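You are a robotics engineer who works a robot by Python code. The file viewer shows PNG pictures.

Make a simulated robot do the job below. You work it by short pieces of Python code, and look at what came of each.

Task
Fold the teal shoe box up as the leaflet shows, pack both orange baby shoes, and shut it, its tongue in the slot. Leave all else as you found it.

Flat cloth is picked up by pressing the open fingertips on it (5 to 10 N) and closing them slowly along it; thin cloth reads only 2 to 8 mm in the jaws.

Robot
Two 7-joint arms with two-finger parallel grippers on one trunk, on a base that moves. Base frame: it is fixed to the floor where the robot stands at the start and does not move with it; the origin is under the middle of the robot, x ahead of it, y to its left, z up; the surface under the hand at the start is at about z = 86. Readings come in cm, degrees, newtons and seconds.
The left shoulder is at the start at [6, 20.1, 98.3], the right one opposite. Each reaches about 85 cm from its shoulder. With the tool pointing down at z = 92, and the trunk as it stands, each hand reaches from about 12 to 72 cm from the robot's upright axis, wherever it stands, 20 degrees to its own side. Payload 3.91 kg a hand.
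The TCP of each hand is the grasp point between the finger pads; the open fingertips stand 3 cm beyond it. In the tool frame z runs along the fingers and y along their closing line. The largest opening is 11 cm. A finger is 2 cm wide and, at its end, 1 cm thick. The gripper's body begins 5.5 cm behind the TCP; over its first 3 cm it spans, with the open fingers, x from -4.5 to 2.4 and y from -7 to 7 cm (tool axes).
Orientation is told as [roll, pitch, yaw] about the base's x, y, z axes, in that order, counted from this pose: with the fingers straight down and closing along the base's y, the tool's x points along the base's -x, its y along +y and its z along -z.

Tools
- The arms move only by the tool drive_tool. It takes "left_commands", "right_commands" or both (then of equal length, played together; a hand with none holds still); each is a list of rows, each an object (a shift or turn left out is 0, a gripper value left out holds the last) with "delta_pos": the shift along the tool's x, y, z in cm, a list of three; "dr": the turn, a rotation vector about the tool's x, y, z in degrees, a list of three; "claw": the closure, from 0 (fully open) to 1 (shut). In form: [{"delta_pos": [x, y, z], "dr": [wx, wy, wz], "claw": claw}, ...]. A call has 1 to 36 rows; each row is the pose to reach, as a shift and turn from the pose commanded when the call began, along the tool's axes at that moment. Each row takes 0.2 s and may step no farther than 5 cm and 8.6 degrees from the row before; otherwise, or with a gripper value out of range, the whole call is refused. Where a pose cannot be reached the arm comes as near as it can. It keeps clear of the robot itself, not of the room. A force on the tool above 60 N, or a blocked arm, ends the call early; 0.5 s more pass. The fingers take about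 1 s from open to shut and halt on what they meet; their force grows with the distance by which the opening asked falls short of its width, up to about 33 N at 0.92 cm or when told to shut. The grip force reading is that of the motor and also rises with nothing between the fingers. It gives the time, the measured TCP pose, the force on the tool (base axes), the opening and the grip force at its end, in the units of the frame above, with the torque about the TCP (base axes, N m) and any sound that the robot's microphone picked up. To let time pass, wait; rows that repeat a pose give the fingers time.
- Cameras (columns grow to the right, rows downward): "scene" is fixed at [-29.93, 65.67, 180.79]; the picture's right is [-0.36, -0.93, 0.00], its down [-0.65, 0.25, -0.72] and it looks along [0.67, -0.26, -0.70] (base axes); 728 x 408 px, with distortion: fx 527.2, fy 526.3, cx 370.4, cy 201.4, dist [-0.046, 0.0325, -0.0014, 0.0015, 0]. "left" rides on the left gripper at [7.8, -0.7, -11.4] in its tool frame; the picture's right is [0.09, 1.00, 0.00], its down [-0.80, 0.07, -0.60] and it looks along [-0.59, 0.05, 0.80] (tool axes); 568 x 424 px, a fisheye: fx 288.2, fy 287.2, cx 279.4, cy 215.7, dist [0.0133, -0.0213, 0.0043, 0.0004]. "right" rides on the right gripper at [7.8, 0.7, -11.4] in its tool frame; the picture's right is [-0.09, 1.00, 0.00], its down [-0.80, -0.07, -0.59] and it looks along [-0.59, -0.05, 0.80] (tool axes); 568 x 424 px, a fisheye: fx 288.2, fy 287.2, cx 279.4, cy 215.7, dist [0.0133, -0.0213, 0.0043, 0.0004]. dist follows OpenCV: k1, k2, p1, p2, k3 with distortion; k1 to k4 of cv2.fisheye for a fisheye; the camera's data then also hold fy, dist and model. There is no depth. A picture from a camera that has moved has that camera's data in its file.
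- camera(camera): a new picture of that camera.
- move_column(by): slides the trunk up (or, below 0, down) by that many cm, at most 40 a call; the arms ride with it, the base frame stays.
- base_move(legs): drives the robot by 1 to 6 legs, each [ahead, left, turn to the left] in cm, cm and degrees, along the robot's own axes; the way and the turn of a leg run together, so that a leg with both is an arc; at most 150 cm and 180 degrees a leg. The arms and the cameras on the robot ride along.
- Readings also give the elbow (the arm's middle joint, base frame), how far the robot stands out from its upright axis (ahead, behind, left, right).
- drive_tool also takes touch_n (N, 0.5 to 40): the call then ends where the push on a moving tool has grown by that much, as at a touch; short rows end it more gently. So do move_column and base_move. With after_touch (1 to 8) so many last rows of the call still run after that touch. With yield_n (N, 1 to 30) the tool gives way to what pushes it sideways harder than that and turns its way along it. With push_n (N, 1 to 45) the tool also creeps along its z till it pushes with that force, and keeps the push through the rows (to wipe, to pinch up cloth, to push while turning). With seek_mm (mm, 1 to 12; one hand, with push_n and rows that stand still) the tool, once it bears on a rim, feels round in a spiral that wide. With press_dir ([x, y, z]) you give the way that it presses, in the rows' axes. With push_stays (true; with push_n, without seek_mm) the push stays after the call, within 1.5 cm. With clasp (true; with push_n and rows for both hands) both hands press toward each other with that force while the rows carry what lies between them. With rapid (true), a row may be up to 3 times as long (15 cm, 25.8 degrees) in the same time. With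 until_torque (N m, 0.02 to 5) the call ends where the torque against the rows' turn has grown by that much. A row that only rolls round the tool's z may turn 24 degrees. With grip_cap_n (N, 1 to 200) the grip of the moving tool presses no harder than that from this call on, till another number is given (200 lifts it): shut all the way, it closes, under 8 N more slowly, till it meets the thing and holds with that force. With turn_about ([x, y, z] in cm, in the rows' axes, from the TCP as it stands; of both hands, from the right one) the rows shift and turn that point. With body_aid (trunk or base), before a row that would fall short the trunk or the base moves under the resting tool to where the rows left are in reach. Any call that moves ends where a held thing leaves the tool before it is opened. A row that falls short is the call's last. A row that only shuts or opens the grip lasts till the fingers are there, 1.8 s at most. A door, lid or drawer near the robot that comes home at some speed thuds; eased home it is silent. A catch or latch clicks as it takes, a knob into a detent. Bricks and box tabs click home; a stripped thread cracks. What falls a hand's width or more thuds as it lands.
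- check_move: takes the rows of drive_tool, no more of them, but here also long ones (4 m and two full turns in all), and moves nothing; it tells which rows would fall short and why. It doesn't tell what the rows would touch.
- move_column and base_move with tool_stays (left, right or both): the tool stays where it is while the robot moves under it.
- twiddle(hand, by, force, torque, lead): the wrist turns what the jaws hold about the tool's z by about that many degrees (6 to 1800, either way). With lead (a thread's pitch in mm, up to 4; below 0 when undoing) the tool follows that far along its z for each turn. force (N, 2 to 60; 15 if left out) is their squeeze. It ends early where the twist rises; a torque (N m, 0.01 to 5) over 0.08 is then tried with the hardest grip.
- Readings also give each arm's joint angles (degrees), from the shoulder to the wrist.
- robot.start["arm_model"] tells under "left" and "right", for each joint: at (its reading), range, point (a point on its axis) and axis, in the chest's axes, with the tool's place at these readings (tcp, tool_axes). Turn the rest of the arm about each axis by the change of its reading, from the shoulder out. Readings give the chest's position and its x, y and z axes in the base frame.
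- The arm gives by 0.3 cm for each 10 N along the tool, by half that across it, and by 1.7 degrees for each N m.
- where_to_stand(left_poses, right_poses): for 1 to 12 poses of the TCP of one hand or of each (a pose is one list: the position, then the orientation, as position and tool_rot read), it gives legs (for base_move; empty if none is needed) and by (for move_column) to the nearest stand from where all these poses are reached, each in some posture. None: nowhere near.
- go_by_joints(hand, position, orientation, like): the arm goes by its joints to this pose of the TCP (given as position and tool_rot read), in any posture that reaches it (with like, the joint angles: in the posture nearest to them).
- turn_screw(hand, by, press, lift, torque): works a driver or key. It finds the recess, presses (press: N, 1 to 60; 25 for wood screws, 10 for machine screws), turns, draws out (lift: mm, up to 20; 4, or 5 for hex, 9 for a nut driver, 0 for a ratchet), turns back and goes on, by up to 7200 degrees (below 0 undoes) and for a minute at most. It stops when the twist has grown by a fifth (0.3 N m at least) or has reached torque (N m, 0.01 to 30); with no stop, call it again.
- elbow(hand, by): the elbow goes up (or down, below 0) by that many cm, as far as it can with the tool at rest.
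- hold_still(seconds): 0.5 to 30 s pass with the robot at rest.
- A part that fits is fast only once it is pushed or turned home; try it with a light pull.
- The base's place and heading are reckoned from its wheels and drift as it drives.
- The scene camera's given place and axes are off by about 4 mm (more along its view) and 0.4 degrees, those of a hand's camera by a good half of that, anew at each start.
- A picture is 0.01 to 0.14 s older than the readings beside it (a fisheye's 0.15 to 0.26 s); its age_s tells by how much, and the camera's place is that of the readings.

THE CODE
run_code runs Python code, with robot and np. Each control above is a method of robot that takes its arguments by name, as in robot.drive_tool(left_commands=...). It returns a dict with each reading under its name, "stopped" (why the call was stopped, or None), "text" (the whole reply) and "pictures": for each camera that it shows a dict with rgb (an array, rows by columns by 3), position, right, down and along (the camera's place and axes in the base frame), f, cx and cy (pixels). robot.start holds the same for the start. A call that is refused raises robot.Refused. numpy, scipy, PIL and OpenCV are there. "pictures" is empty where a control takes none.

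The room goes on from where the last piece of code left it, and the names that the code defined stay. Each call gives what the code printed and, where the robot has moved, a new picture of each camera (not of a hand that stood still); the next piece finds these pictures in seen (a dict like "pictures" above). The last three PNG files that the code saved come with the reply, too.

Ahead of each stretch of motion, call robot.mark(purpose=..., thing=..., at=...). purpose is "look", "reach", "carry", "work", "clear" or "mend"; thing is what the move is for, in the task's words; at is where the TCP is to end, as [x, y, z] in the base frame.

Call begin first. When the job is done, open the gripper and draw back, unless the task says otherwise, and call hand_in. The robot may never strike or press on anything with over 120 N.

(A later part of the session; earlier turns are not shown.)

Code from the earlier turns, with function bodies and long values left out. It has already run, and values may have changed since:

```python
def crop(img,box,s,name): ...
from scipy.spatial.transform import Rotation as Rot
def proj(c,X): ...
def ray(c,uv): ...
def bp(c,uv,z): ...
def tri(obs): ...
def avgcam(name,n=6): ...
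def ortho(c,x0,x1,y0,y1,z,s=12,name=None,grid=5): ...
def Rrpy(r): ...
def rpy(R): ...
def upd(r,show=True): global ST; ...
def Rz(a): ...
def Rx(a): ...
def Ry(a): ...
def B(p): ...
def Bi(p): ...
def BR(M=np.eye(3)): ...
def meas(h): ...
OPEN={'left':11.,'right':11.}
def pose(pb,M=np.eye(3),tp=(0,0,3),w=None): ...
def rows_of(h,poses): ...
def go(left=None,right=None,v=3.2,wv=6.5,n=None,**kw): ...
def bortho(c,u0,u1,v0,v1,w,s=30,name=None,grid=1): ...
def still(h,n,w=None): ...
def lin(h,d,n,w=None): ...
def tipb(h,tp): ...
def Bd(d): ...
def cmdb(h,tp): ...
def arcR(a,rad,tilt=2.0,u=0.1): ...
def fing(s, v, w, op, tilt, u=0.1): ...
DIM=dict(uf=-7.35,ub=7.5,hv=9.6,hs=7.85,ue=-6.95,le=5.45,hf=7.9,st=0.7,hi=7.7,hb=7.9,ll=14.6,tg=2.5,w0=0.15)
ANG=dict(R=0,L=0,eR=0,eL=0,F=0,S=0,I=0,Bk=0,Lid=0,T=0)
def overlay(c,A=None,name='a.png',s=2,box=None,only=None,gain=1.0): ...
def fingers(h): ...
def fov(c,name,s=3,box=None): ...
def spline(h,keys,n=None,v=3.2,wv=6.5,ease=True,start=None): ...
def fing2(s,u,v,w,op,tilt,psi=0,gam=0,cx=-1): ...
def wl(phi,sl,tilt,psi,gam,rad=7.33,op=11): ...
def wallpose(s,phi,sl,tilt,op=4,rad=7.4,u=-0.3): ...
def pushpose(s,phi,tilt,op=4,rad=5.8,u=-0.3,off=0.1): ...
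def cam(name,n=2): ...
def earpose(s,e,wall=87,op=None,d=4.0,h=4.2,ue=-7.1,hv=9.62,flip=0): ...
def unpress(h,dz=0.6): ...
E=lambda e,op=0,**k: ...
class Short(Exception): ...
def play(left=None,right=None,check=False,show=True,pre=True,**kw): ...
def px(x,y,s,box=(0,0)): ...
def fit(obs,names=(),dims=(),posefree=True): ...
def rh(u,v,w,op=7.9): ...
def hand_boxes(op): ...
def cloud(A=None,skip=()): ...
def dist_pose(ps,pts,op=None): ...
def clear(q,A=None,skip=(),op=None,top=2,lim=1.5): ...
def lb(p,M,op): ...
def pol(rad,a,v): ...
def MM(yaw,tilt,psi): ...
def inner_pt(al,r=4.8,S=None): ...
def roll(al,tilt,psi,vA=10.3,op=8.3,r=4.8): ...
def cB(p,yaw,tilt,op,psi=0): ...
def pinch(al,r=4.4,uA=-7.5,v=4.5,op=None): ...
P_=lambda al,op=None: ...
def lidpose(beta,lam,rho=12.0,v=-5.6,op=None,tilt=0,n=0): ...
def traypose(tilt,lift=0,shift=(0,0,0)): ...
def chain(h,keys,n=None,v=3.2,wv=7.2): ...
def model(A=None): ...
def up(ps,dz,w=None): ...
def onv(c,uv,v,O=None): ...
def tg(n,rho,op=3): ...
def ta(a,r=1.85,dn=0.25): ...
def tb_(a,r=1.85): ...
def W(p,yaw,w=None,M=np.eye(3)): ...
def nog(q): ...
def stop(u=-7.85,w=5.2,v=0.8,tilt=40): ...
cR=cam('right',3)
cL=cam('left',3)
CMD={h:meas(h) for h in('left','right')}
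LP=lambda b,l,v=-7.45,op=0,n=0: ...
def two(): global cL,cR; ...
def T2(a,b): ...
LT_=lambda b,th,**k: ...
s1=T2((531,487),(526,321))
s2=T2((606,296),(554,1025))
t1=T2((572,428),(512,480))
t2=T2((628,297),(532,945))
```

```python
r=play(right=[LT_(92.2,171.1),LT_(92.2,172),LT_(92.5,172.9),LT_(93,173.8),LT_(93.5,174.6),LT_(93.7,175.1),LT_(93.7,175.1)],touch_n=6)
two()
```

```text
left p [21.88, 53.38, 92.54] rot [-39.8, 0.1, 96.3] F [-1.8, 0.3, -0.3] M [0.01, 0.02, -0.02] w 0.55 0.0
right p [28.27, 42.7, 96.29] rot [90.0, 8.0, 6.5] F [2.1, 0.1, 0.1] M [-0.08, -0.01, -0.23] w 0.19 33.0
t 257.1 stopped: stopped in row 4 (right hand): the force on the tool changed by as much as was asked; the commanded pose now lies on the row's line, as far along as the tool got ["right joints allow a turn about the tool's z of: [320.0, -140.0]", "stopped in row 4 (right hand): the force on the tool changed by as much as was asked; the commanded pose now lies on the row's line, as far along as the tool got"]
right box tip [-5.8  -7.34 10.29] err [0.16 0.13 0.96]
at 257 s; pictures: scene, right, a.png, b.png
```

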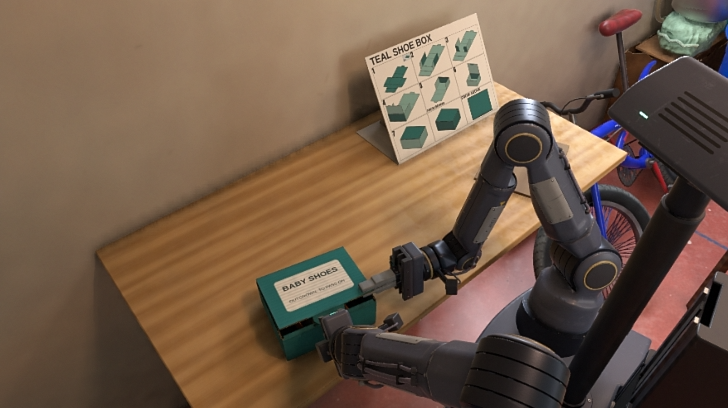

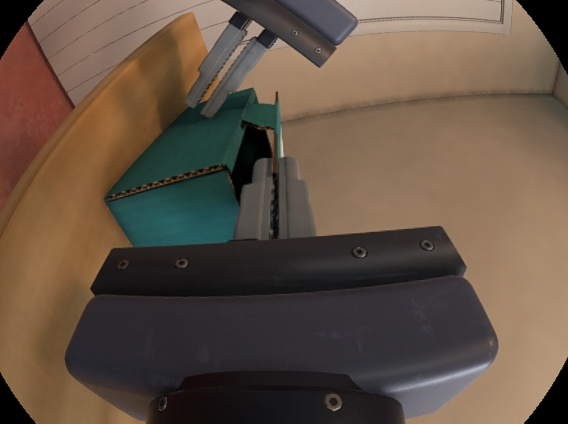

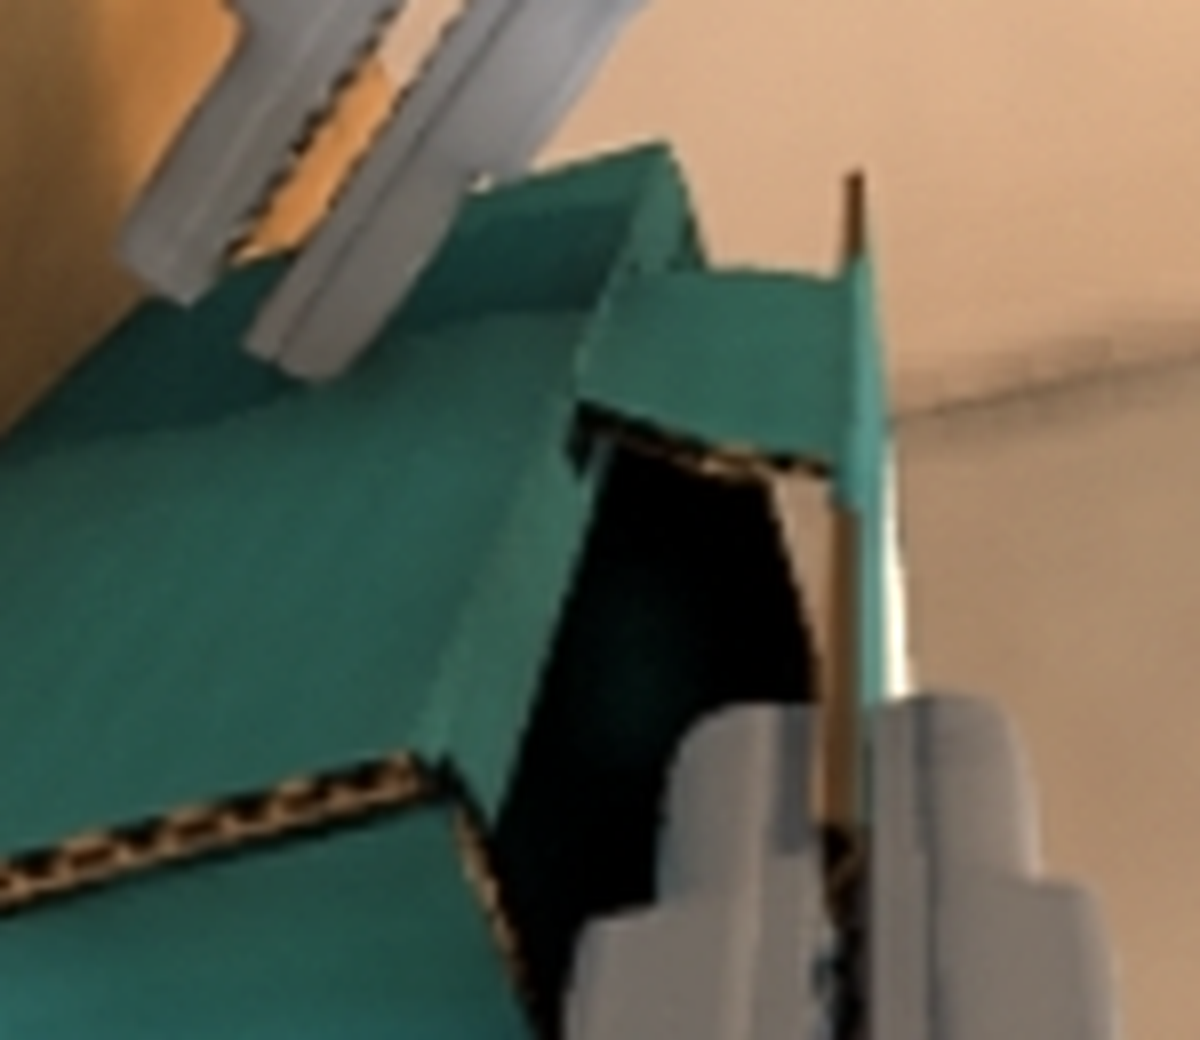

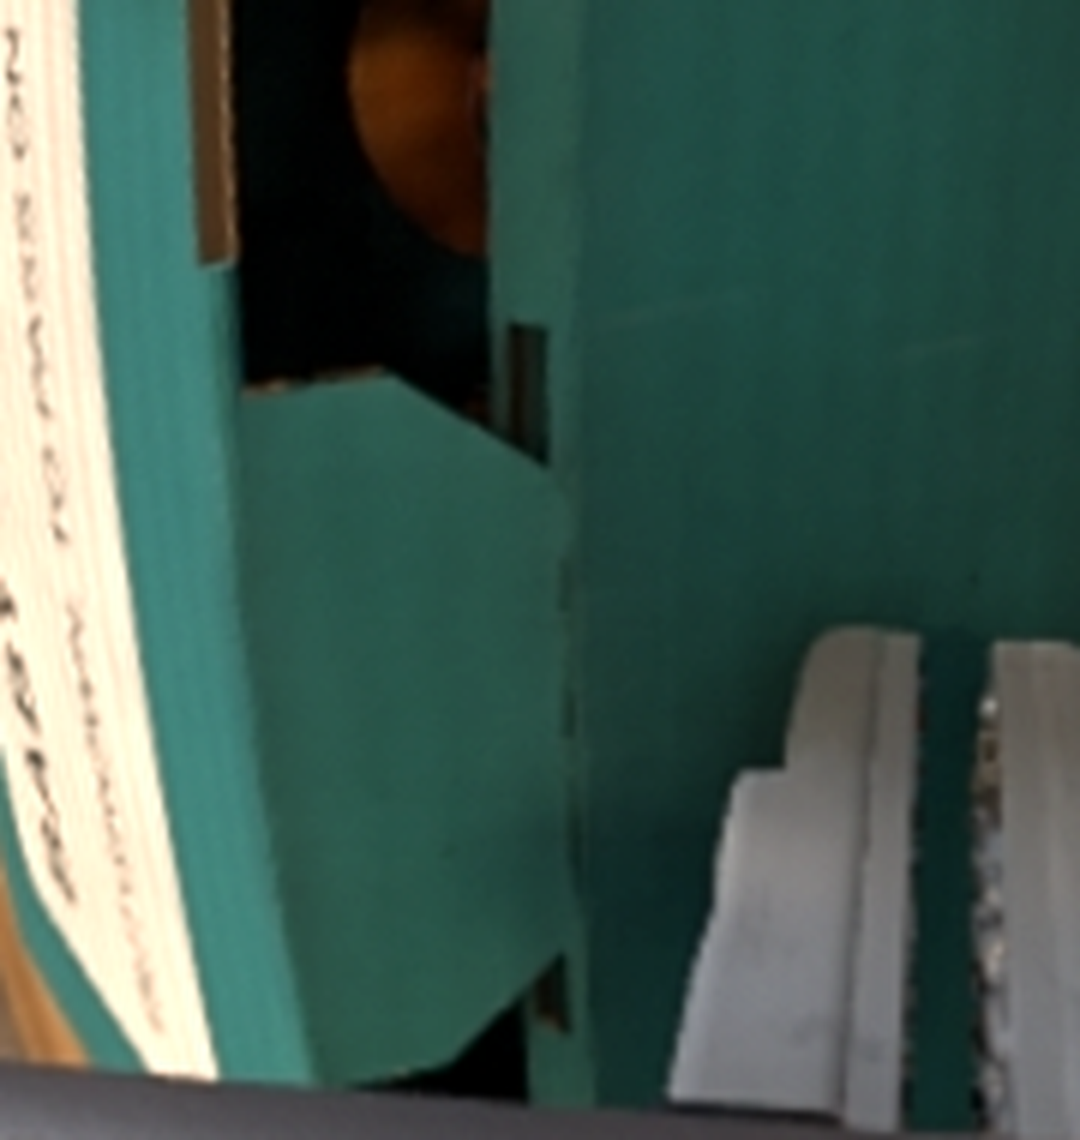

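```python
import inspect
print(CMD, OPEN)
print(ANG, DIM)
two()
```

```text
{'left': (array([22.02, 53.2 , 92.69]), array([[ 0.11, -0.76,  0.64],
       [-0.99, -0.09,  0.07],
       [-0.  , -0.64, -0.77]])), 'right': (array([28.27, 42.7 , 96.29]), array([[-0.98,  0.14, -0.11],
       [-0.11,  0.02,  0.99],
       [ 0.14,  0.99, -0.  ]]))} {'left': np.float64(0.5), 'right': 0}
{'R': 90, 'L': 89, 'eR': 88, 'eL': 88, 'F': 90, 'S': 90, 'I': 90, 'Bk': 85, 'Lid': 82, 'T': 81} {'uf': -7.3, 'ub': 7.7, 'hv': 9.65, 'hs': 7.95, 'ue': -7.0, 'le': 5.5, 'hf': 7.85, 'st': 0.85, 'hi': 7.45, 'hb': np.float64(8.079636271442496), 'll': np.float64(14.565350452245639), 'tg': 2.5, 'w0': 0.14}
at 257 s; pictures: a.png, b.png
```

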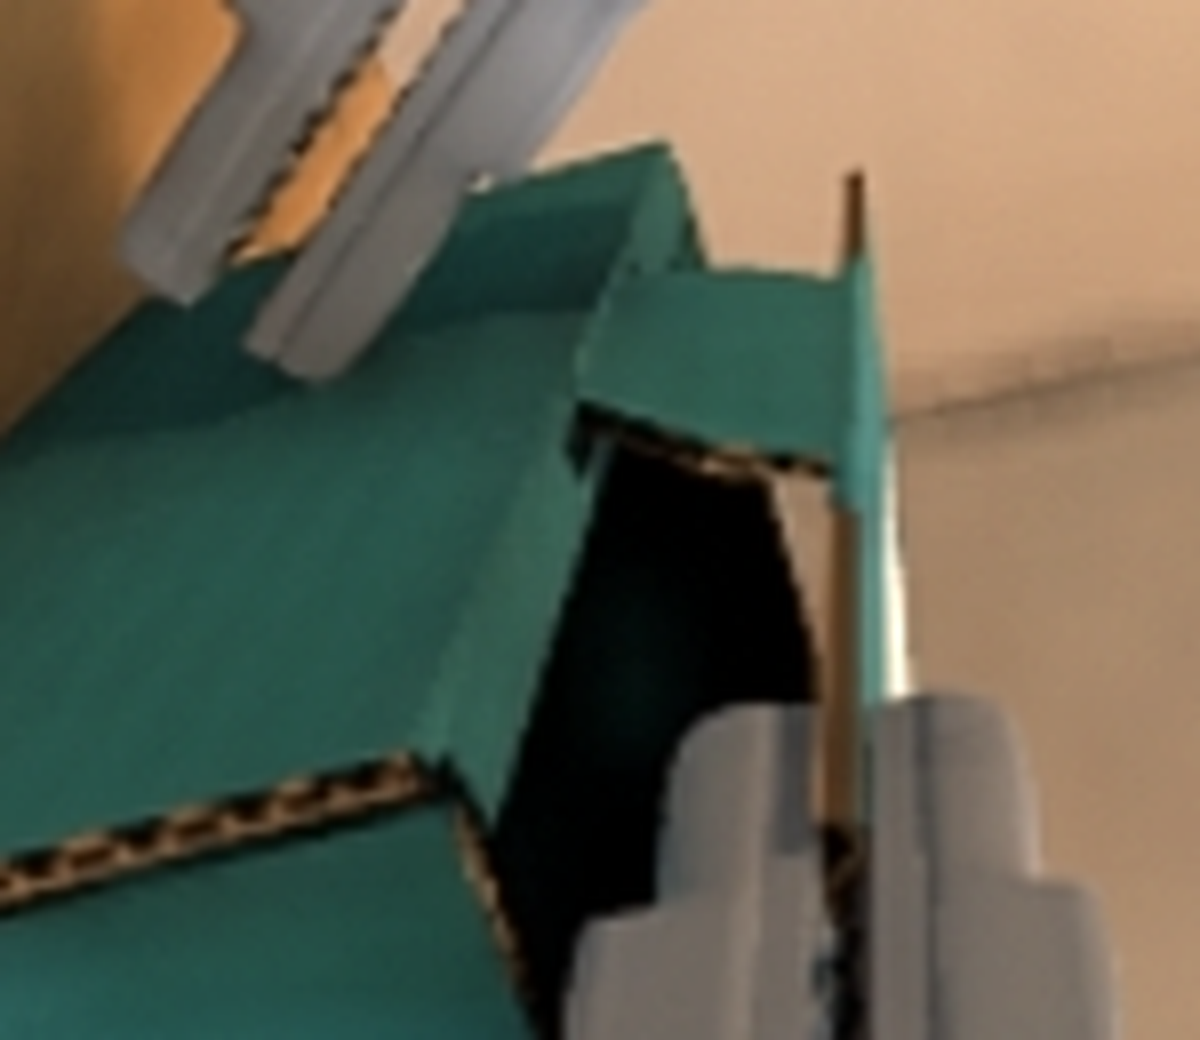

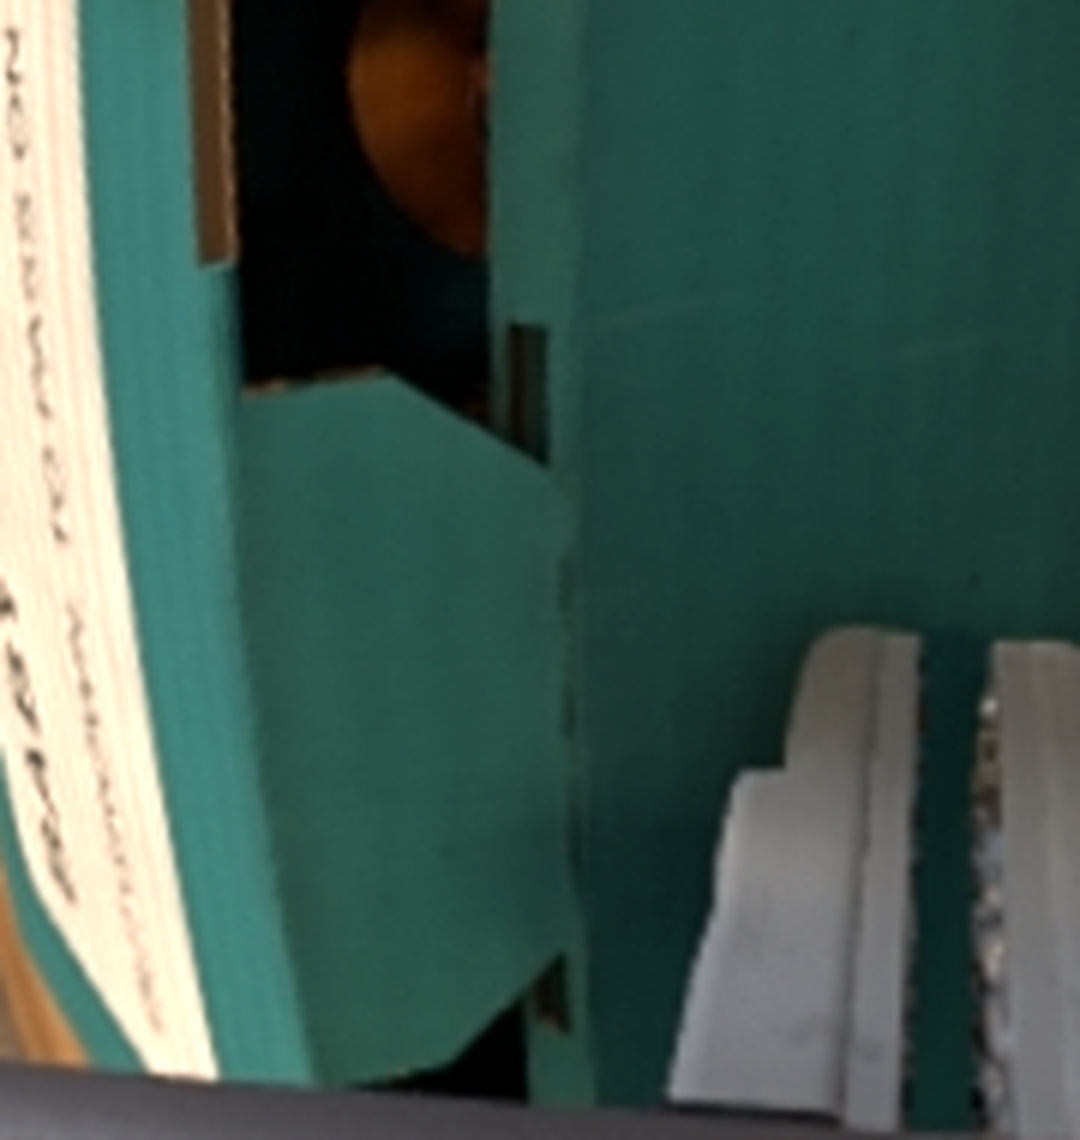

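```python
d=Bd((0.3,0,0.12))
robot.mark(purpose="mend",thing="lid's tongue over the slot",at=list(map(float,CMD['right'][0]+d)))
q=lin('right',d,3); q=q+[q[-1]]*2
r=play(right=q)
two()
```

```text
left p [21.88, 53.41, 92.55] rot [-39.8, 0.1, 96.3] F [-1.4, -0.4, -0.7] M [0.01, 0.0, -0.01] w 0.56 0.1
right p [28.61, 42.66, 96.39] rot [90.0, 7.4, 6.5] F [0.1, -0.7, -1.2] M [-0.07, 0.08, -0.06] w 0.19 33.1
t 258.2 stopped: None ["right joints allow a turn about the tool's z of: [320.0, -140.0]"]
right box tip [-5.47 -7.42 10.39] err [ 0.04 -0.07 -0.02]
at 258 s; pictures: scene, a.png, b.png
```

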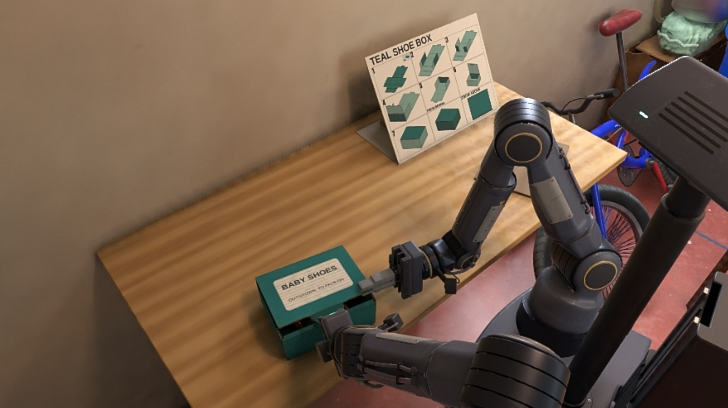

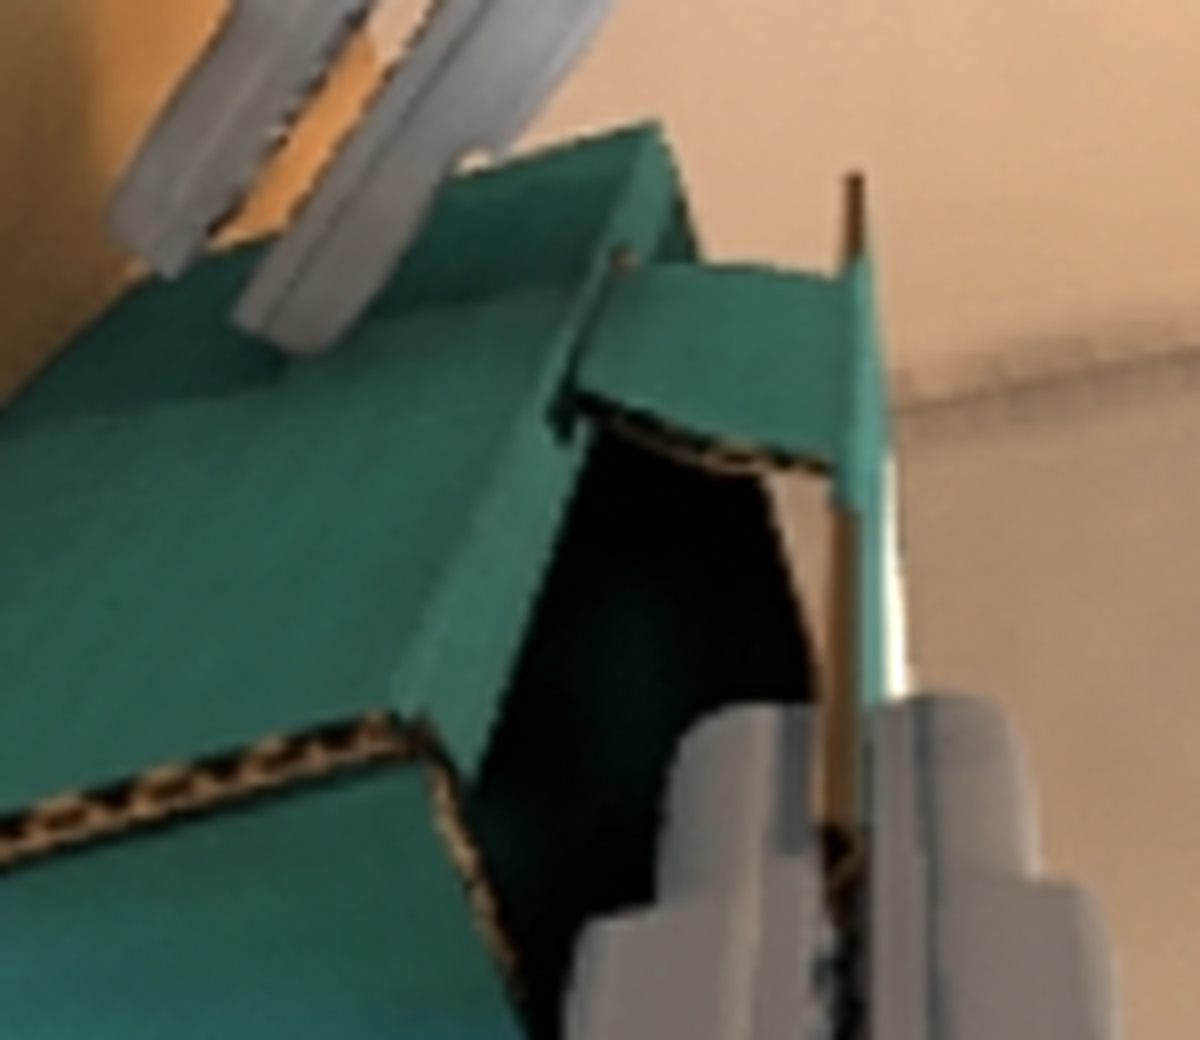

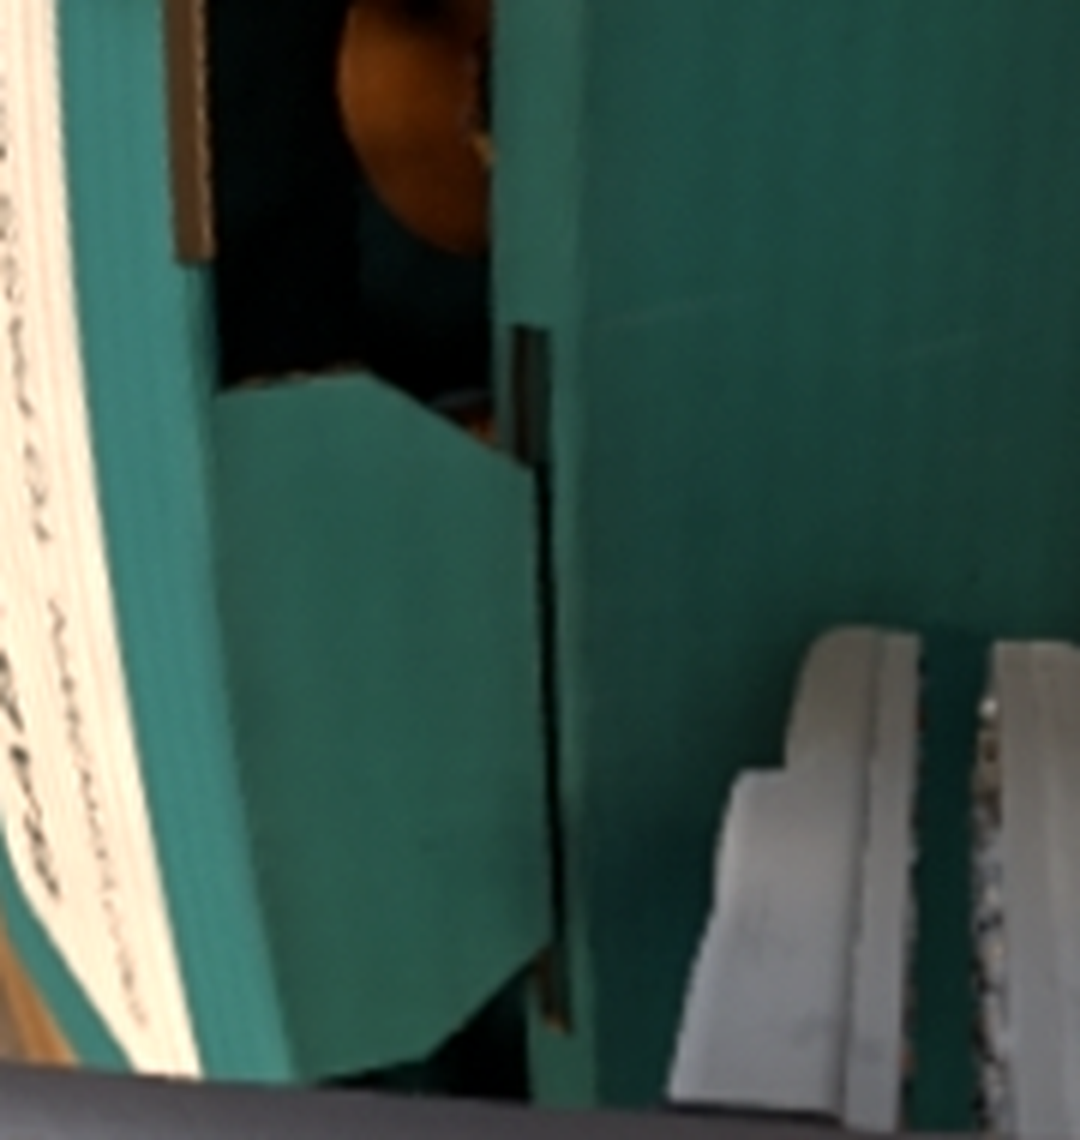

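```python
d=Bd((-0.03,0,-0.38))
robot.mark(purpose="work",thing="lid's tongue into the slot",at=list(map(float,CMD['right'][0]+Bd((-0.3,0,-1.05)))))
q=lin('right',d,3); q=q+[q[-1]]*2
r=play(right=q)
two()
```

```text
left p [21.89, 53.39, 92.56] rot [-39.8, 0.1, 96.3] F [-0.8, -0.3, 0.6] M [0.0, 0.02, 0.03] w 0.56 0.0
right p [28.72, 42.72, 95.96] rot [90.1, 7.3, 6.5] F [1.2, -0.2, 2.6] M [-0.05, 0.07, -0.03] w 0.19 32.8
t 259.3 stopped: None ["right joints allow a turn about the tool's z of: [320.0, -140.0]"]
right box tip [-5.35 -7.37  9.97] err [ 0.18 -0.01 -0.07]
at 259 s; pictures: scene, a.png, b.png
```

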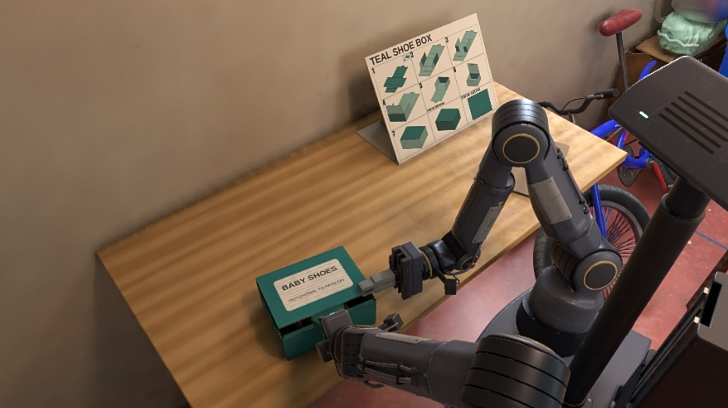

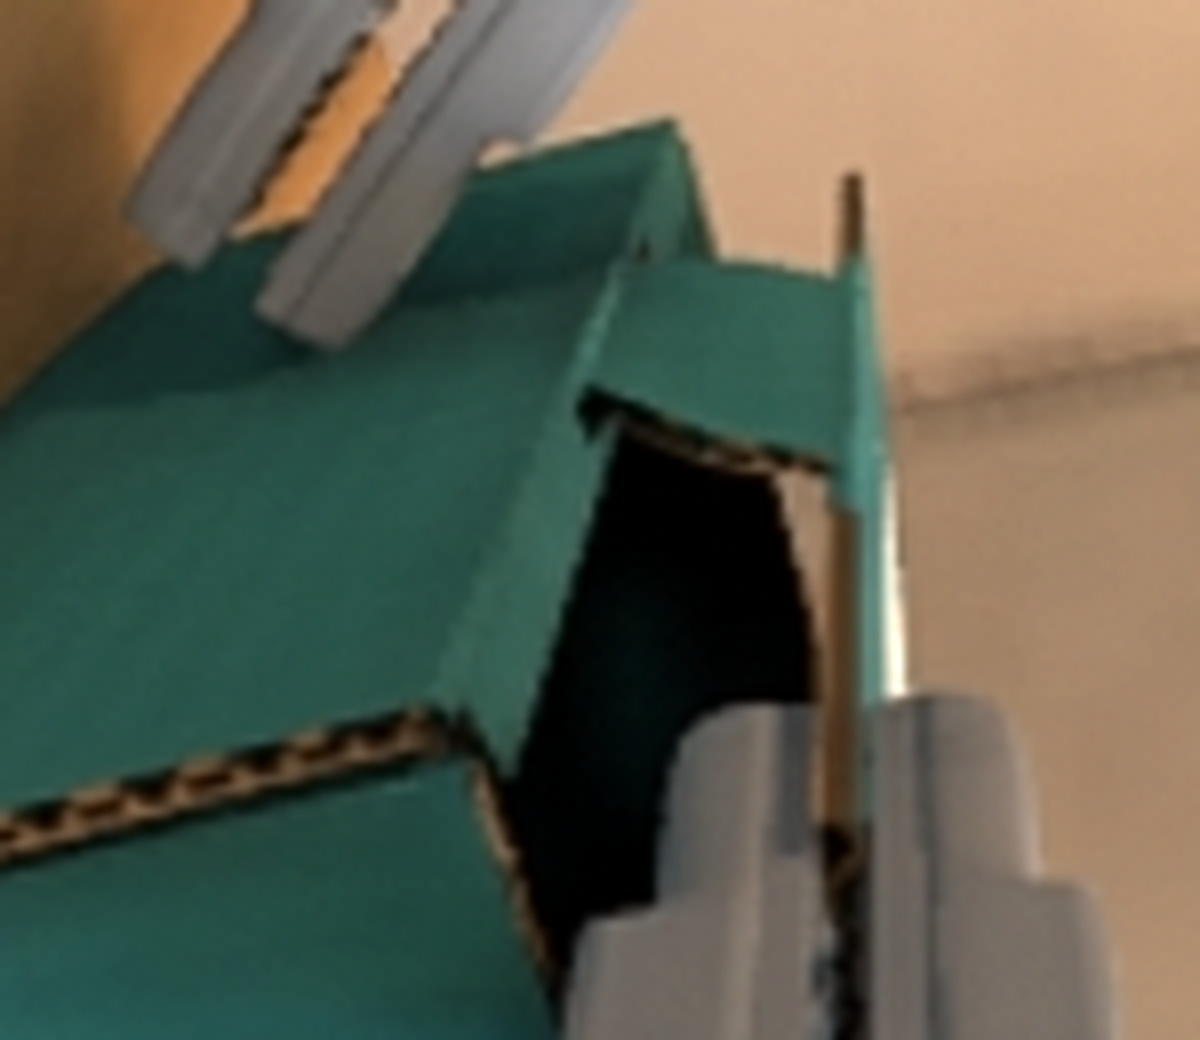

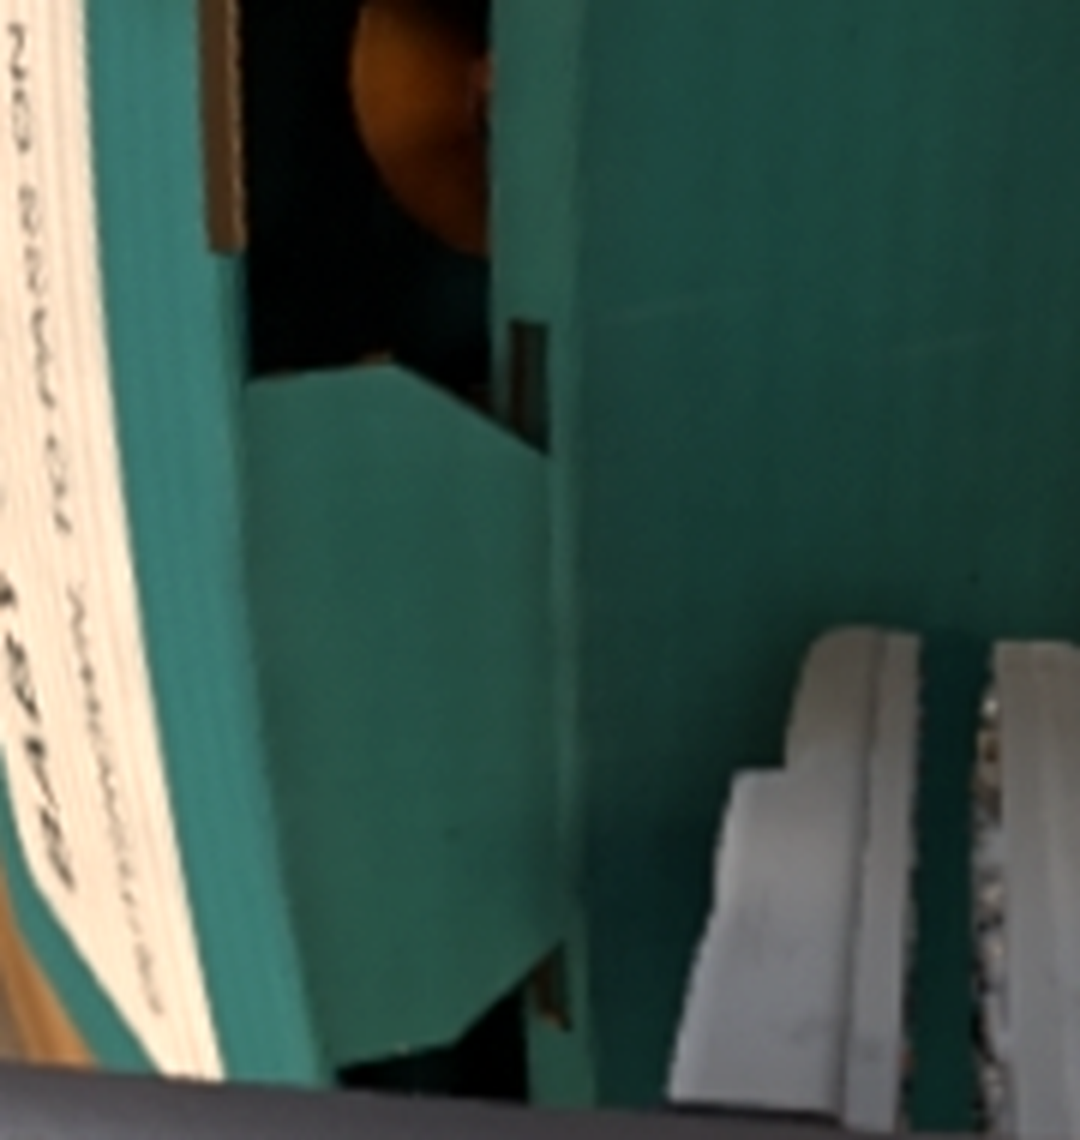

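```python
for b in (91,92,93):
    for th in (172,174,175):
        ps=LT_(b,th,v=-7.35); print(b,th,Bi(ps[0]+3*ps[1][:,2]))
print(cmdb('right',(0,0,3)))
tg=LT_(92.8,174.8,v=-7.35)
print(Bi(tg[0]+3*tg[1][:,2]), np.degrees(Rot.from_matrix(CMD['right'][1].T@tg[1]).as_rotvec()))
r=go(right=[tg],n=6,touch_n=10)
two()
```

```text
91 172 [-5.51 -7.35 10.06]
91 174 [-5.57 -7.35  9.6 ]
91 175 [-5.59 -7.35  9.37]
92 172 [-5.65 -7.35 10.05]
92 174 [-5.71 -7.35  9.59]
92 175 [-5.73 -7.35  9.37]
93 172 [-5.79 -7.35 10.05]
93 174 [-5.85 -7.35  9.59]
93 175 [-5.87 -7.35  9.36]
[-5.53 -7.34 10.03]
[-5.84 -7.35  9.41] [-0.01 -0.08 -2.8 ]
left p [21.67, 53.46, 92.6] rot [-39.8, 0.1, 96.3] F [-0.1, -1.3, 0.2] M [0.0, 0.0, 0.02] w 0.55 0.1
right p [28.76, 42.78, 95.92] rot [90.2, 5.4, 6.2] F [0.6, -0.1, 1.8] M [-0.12, 0.11, -0.12] w 0.19 33.3
t 260.8 stopped: stopped in row 5 (right hand): the force on the tool changed by as much as was asked; the commanded pose now lies on the row's line, as far along as the tool got ["right joints allow a turn about the tool's z of: [330.0, -140.0]", "stopped in row 5 (right hand): the force on the tool changed by as much as was asked; the commanded pose now lies on the row's line, as far along as the tool got"]
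right box tip [-5.29 -7.31  9.93] err [0.53 0.1  0.51]
at 261 s; pictures: scene, a.png, b.png
```

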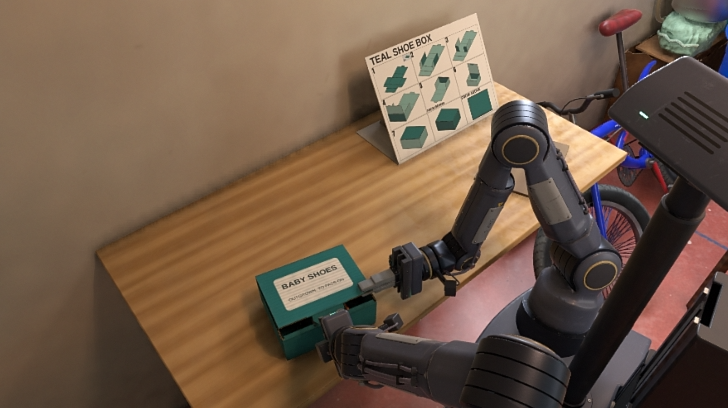

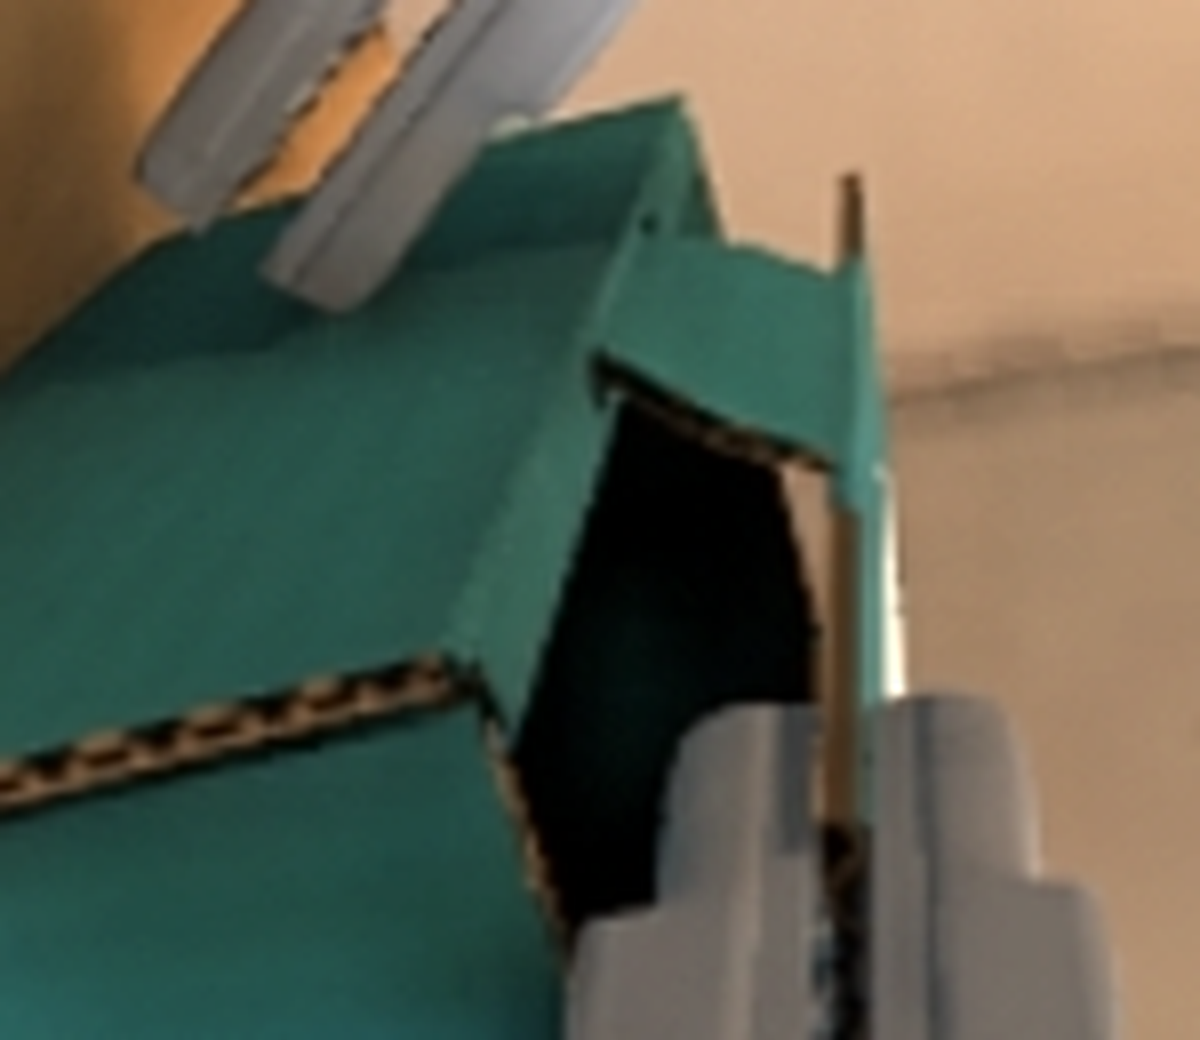

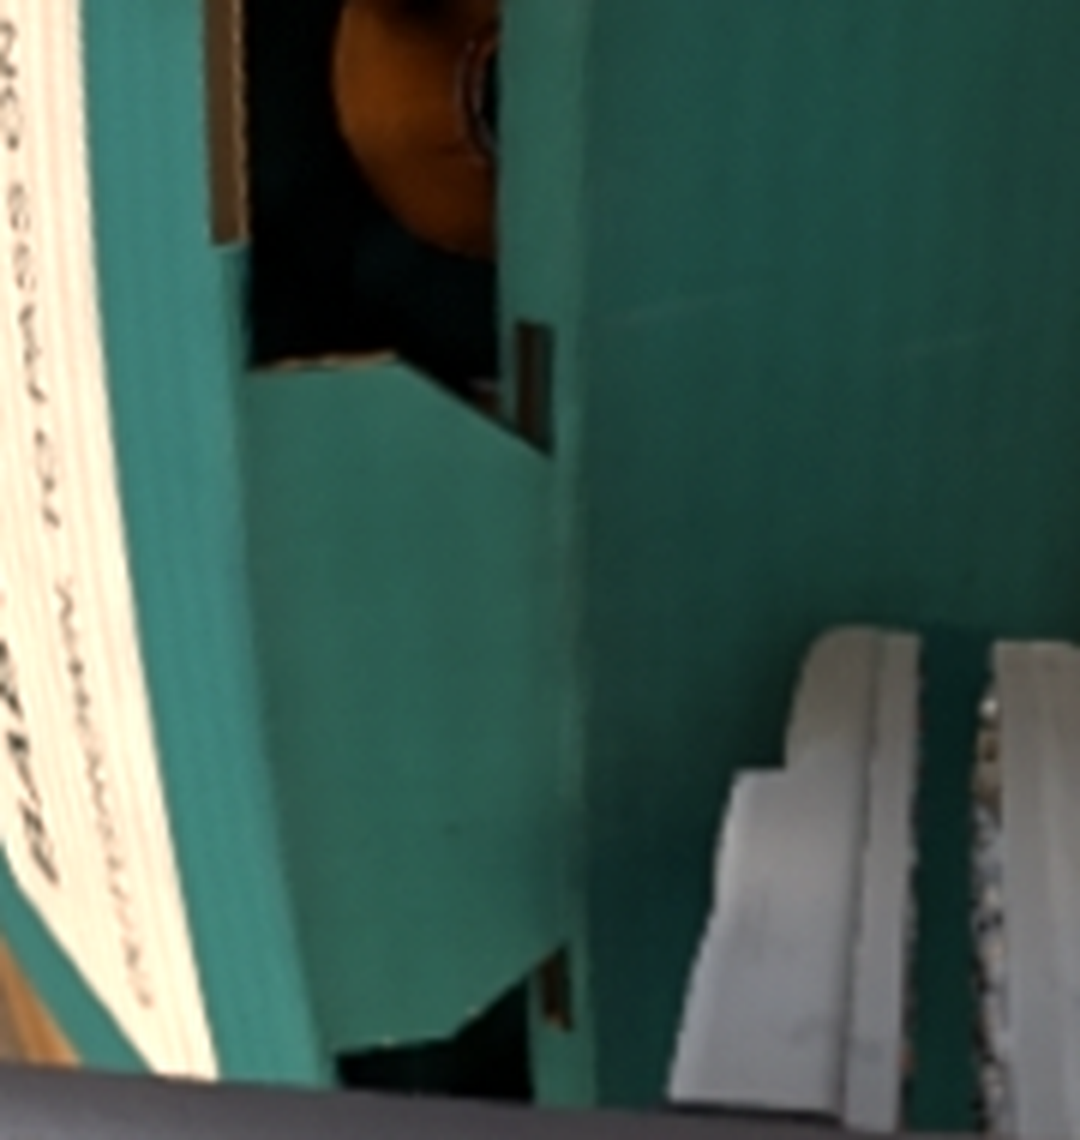

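```python
print('root near'); a=T2((835,458),(335,1058))
print('root far'); b=T2((838,272),(250,378))
print('shoulder near'); c=T2((718,420),(450,1040))
print('shoulder far'); d=T2((745,243),(397,362))
print('at rim near'); e=T2((598,347),(568,945))
print('at rim far'); f=T2((640,238),(552,460))
print('slot far front'); T2((648,212),(552,323))
print('slot near front'); T2((590,385),(572,1030))
print(meas('left')[0],CMD['left'][0], tipb('left',(0,-1.25,3)))
```

```text
root near
[-4.19  5.22  9.33] [array([-3. , -1.3]), array([-4.8,  0.1])]
root far
[-8.38 -3.66 10.85] [array([4.5, 1.5]), array([ 7.6, -0.4])]
shoulder near
[-4.9   5.21  8.11] [array([-2.1, -1. ]), array([-3.4,  0. ])]
shoulder far
[-8.8  -3.67 10.08] [array([3. , 1.2]), array([ 5.3, -0.2])]
at rim near
[-6.46  3.51  7.32] [array([-0.5, -0.2]), array([-0.8, -0. ])]
at rim far
[-8.88 -2.73  9.03] [array([1.1, 0.5]), array([ 1.8, -0. ])]
slot far front
[-9.3  -3.87  9.32] [array([1.5, 0.7]), array([ 2.6, -0. ])]
slot near front
[-5.54  5.45  6.73] [array([-1.1, -0.6]), array([-1.9, -0. ])]
[21.67 53.46 92.6 ] [22.02 53.2  92.69] [-8.27  1.08  5.1 ]
at 261 s; pictures: none, as the robot has not moved
```

```python
print('root near'); a=T2((835,458),(250,378))
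print('root far'); b=T2((838,272),(335,1058))
print('shoulder near'); c=T2((718,420),(397,362))
print('shoulder far'); d=T2((745,243),(450,1040))
print('at rim near'); e=T2((598,347),(552,460))
print('at rim far'); f=T2((640,238),(568,945))
print('slot far front'); T2((648,212),(572,1030))
print('slot near front'); T2((590,385),(552,323))
```

```text
root near
[-6.77 -3.21 10.28] [array([0.8, 0.3]), array([ 1.2, -0. ])]
root far
[-6.81  3.16 10.27] [array([0.8, 0.3]), array([ 1.3, -0.1])]
shoulder near
[-7.32 -3.22  9.35] [array([0.4, 0.2]), array([ 0.5, -0. ])]
shoulder far
[-7.33  3.16  9.32] [array([0.7, 0.3]), array([ 1.1, -0.1])]
at rim near
[-7.93 -2.34  8.36] [array([0.4, 0.2]), array([ 0.5, -0. ])]
at rim far
[-7.82  2.34  8.29] [array([0.3, 0.2]), array([ 0.4, -0. ])]
slot far front
[-7.89  3.27  8.33] [array([0.5, 0.2]), array([ 0.8, -0. ])]
slot near front
[-7.93 -3.45  8.38] [array([-0.,  0.]), array([-0.1, -0. ])]
at 261 s; pictures: none, as the robot has not moved
```

```python
CMD['left']=meas('left')
dR=Bd((-0.65,0,0.08)); dL=Bd((0.25,0,0))
robot.mark(purpose="work",thing="lid's tongue into the slot",at=list(map(float,CMD['right'][0]+dR+[0,0,-0.6])))
qR=lin('right',dR,4); qR=qR+[qR[-1]]*2
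qL=lin('left',dL,4); qL=qL+[qL[-1]]*2
r=play(left=qL,right=qR)
two()
```

```text
left p [21.82, 53.41, 92.56] rot [-39.7, 0.1, 96.3] F [-3.6, -1.2, 0.8] M [-0.02, 0.05, -0.03] w 0.53 0.0
right p [28.18, 42.64, 96.21] rot [90.0, 5.1, 5.5] F [2.6, -0.1, 2.7] M [0.03, 0.07, -0.35] w 0.19 32.9
t 262.2 stopped: None ["left joints allow a turn about the tool's z of: [290.0, -150.0]", "right joints allow a turn about the tool's z of: [330.0, -140.0]"]
left box tip [-9.09  1.02  4.25] err [-0.1  -0.08 -0.04]
right box tip [-5.85 -7.39 10.21] err [ 0.07 -0.07  0.21]
at 262 s; pictures: scene, right, a.png, b.png
```

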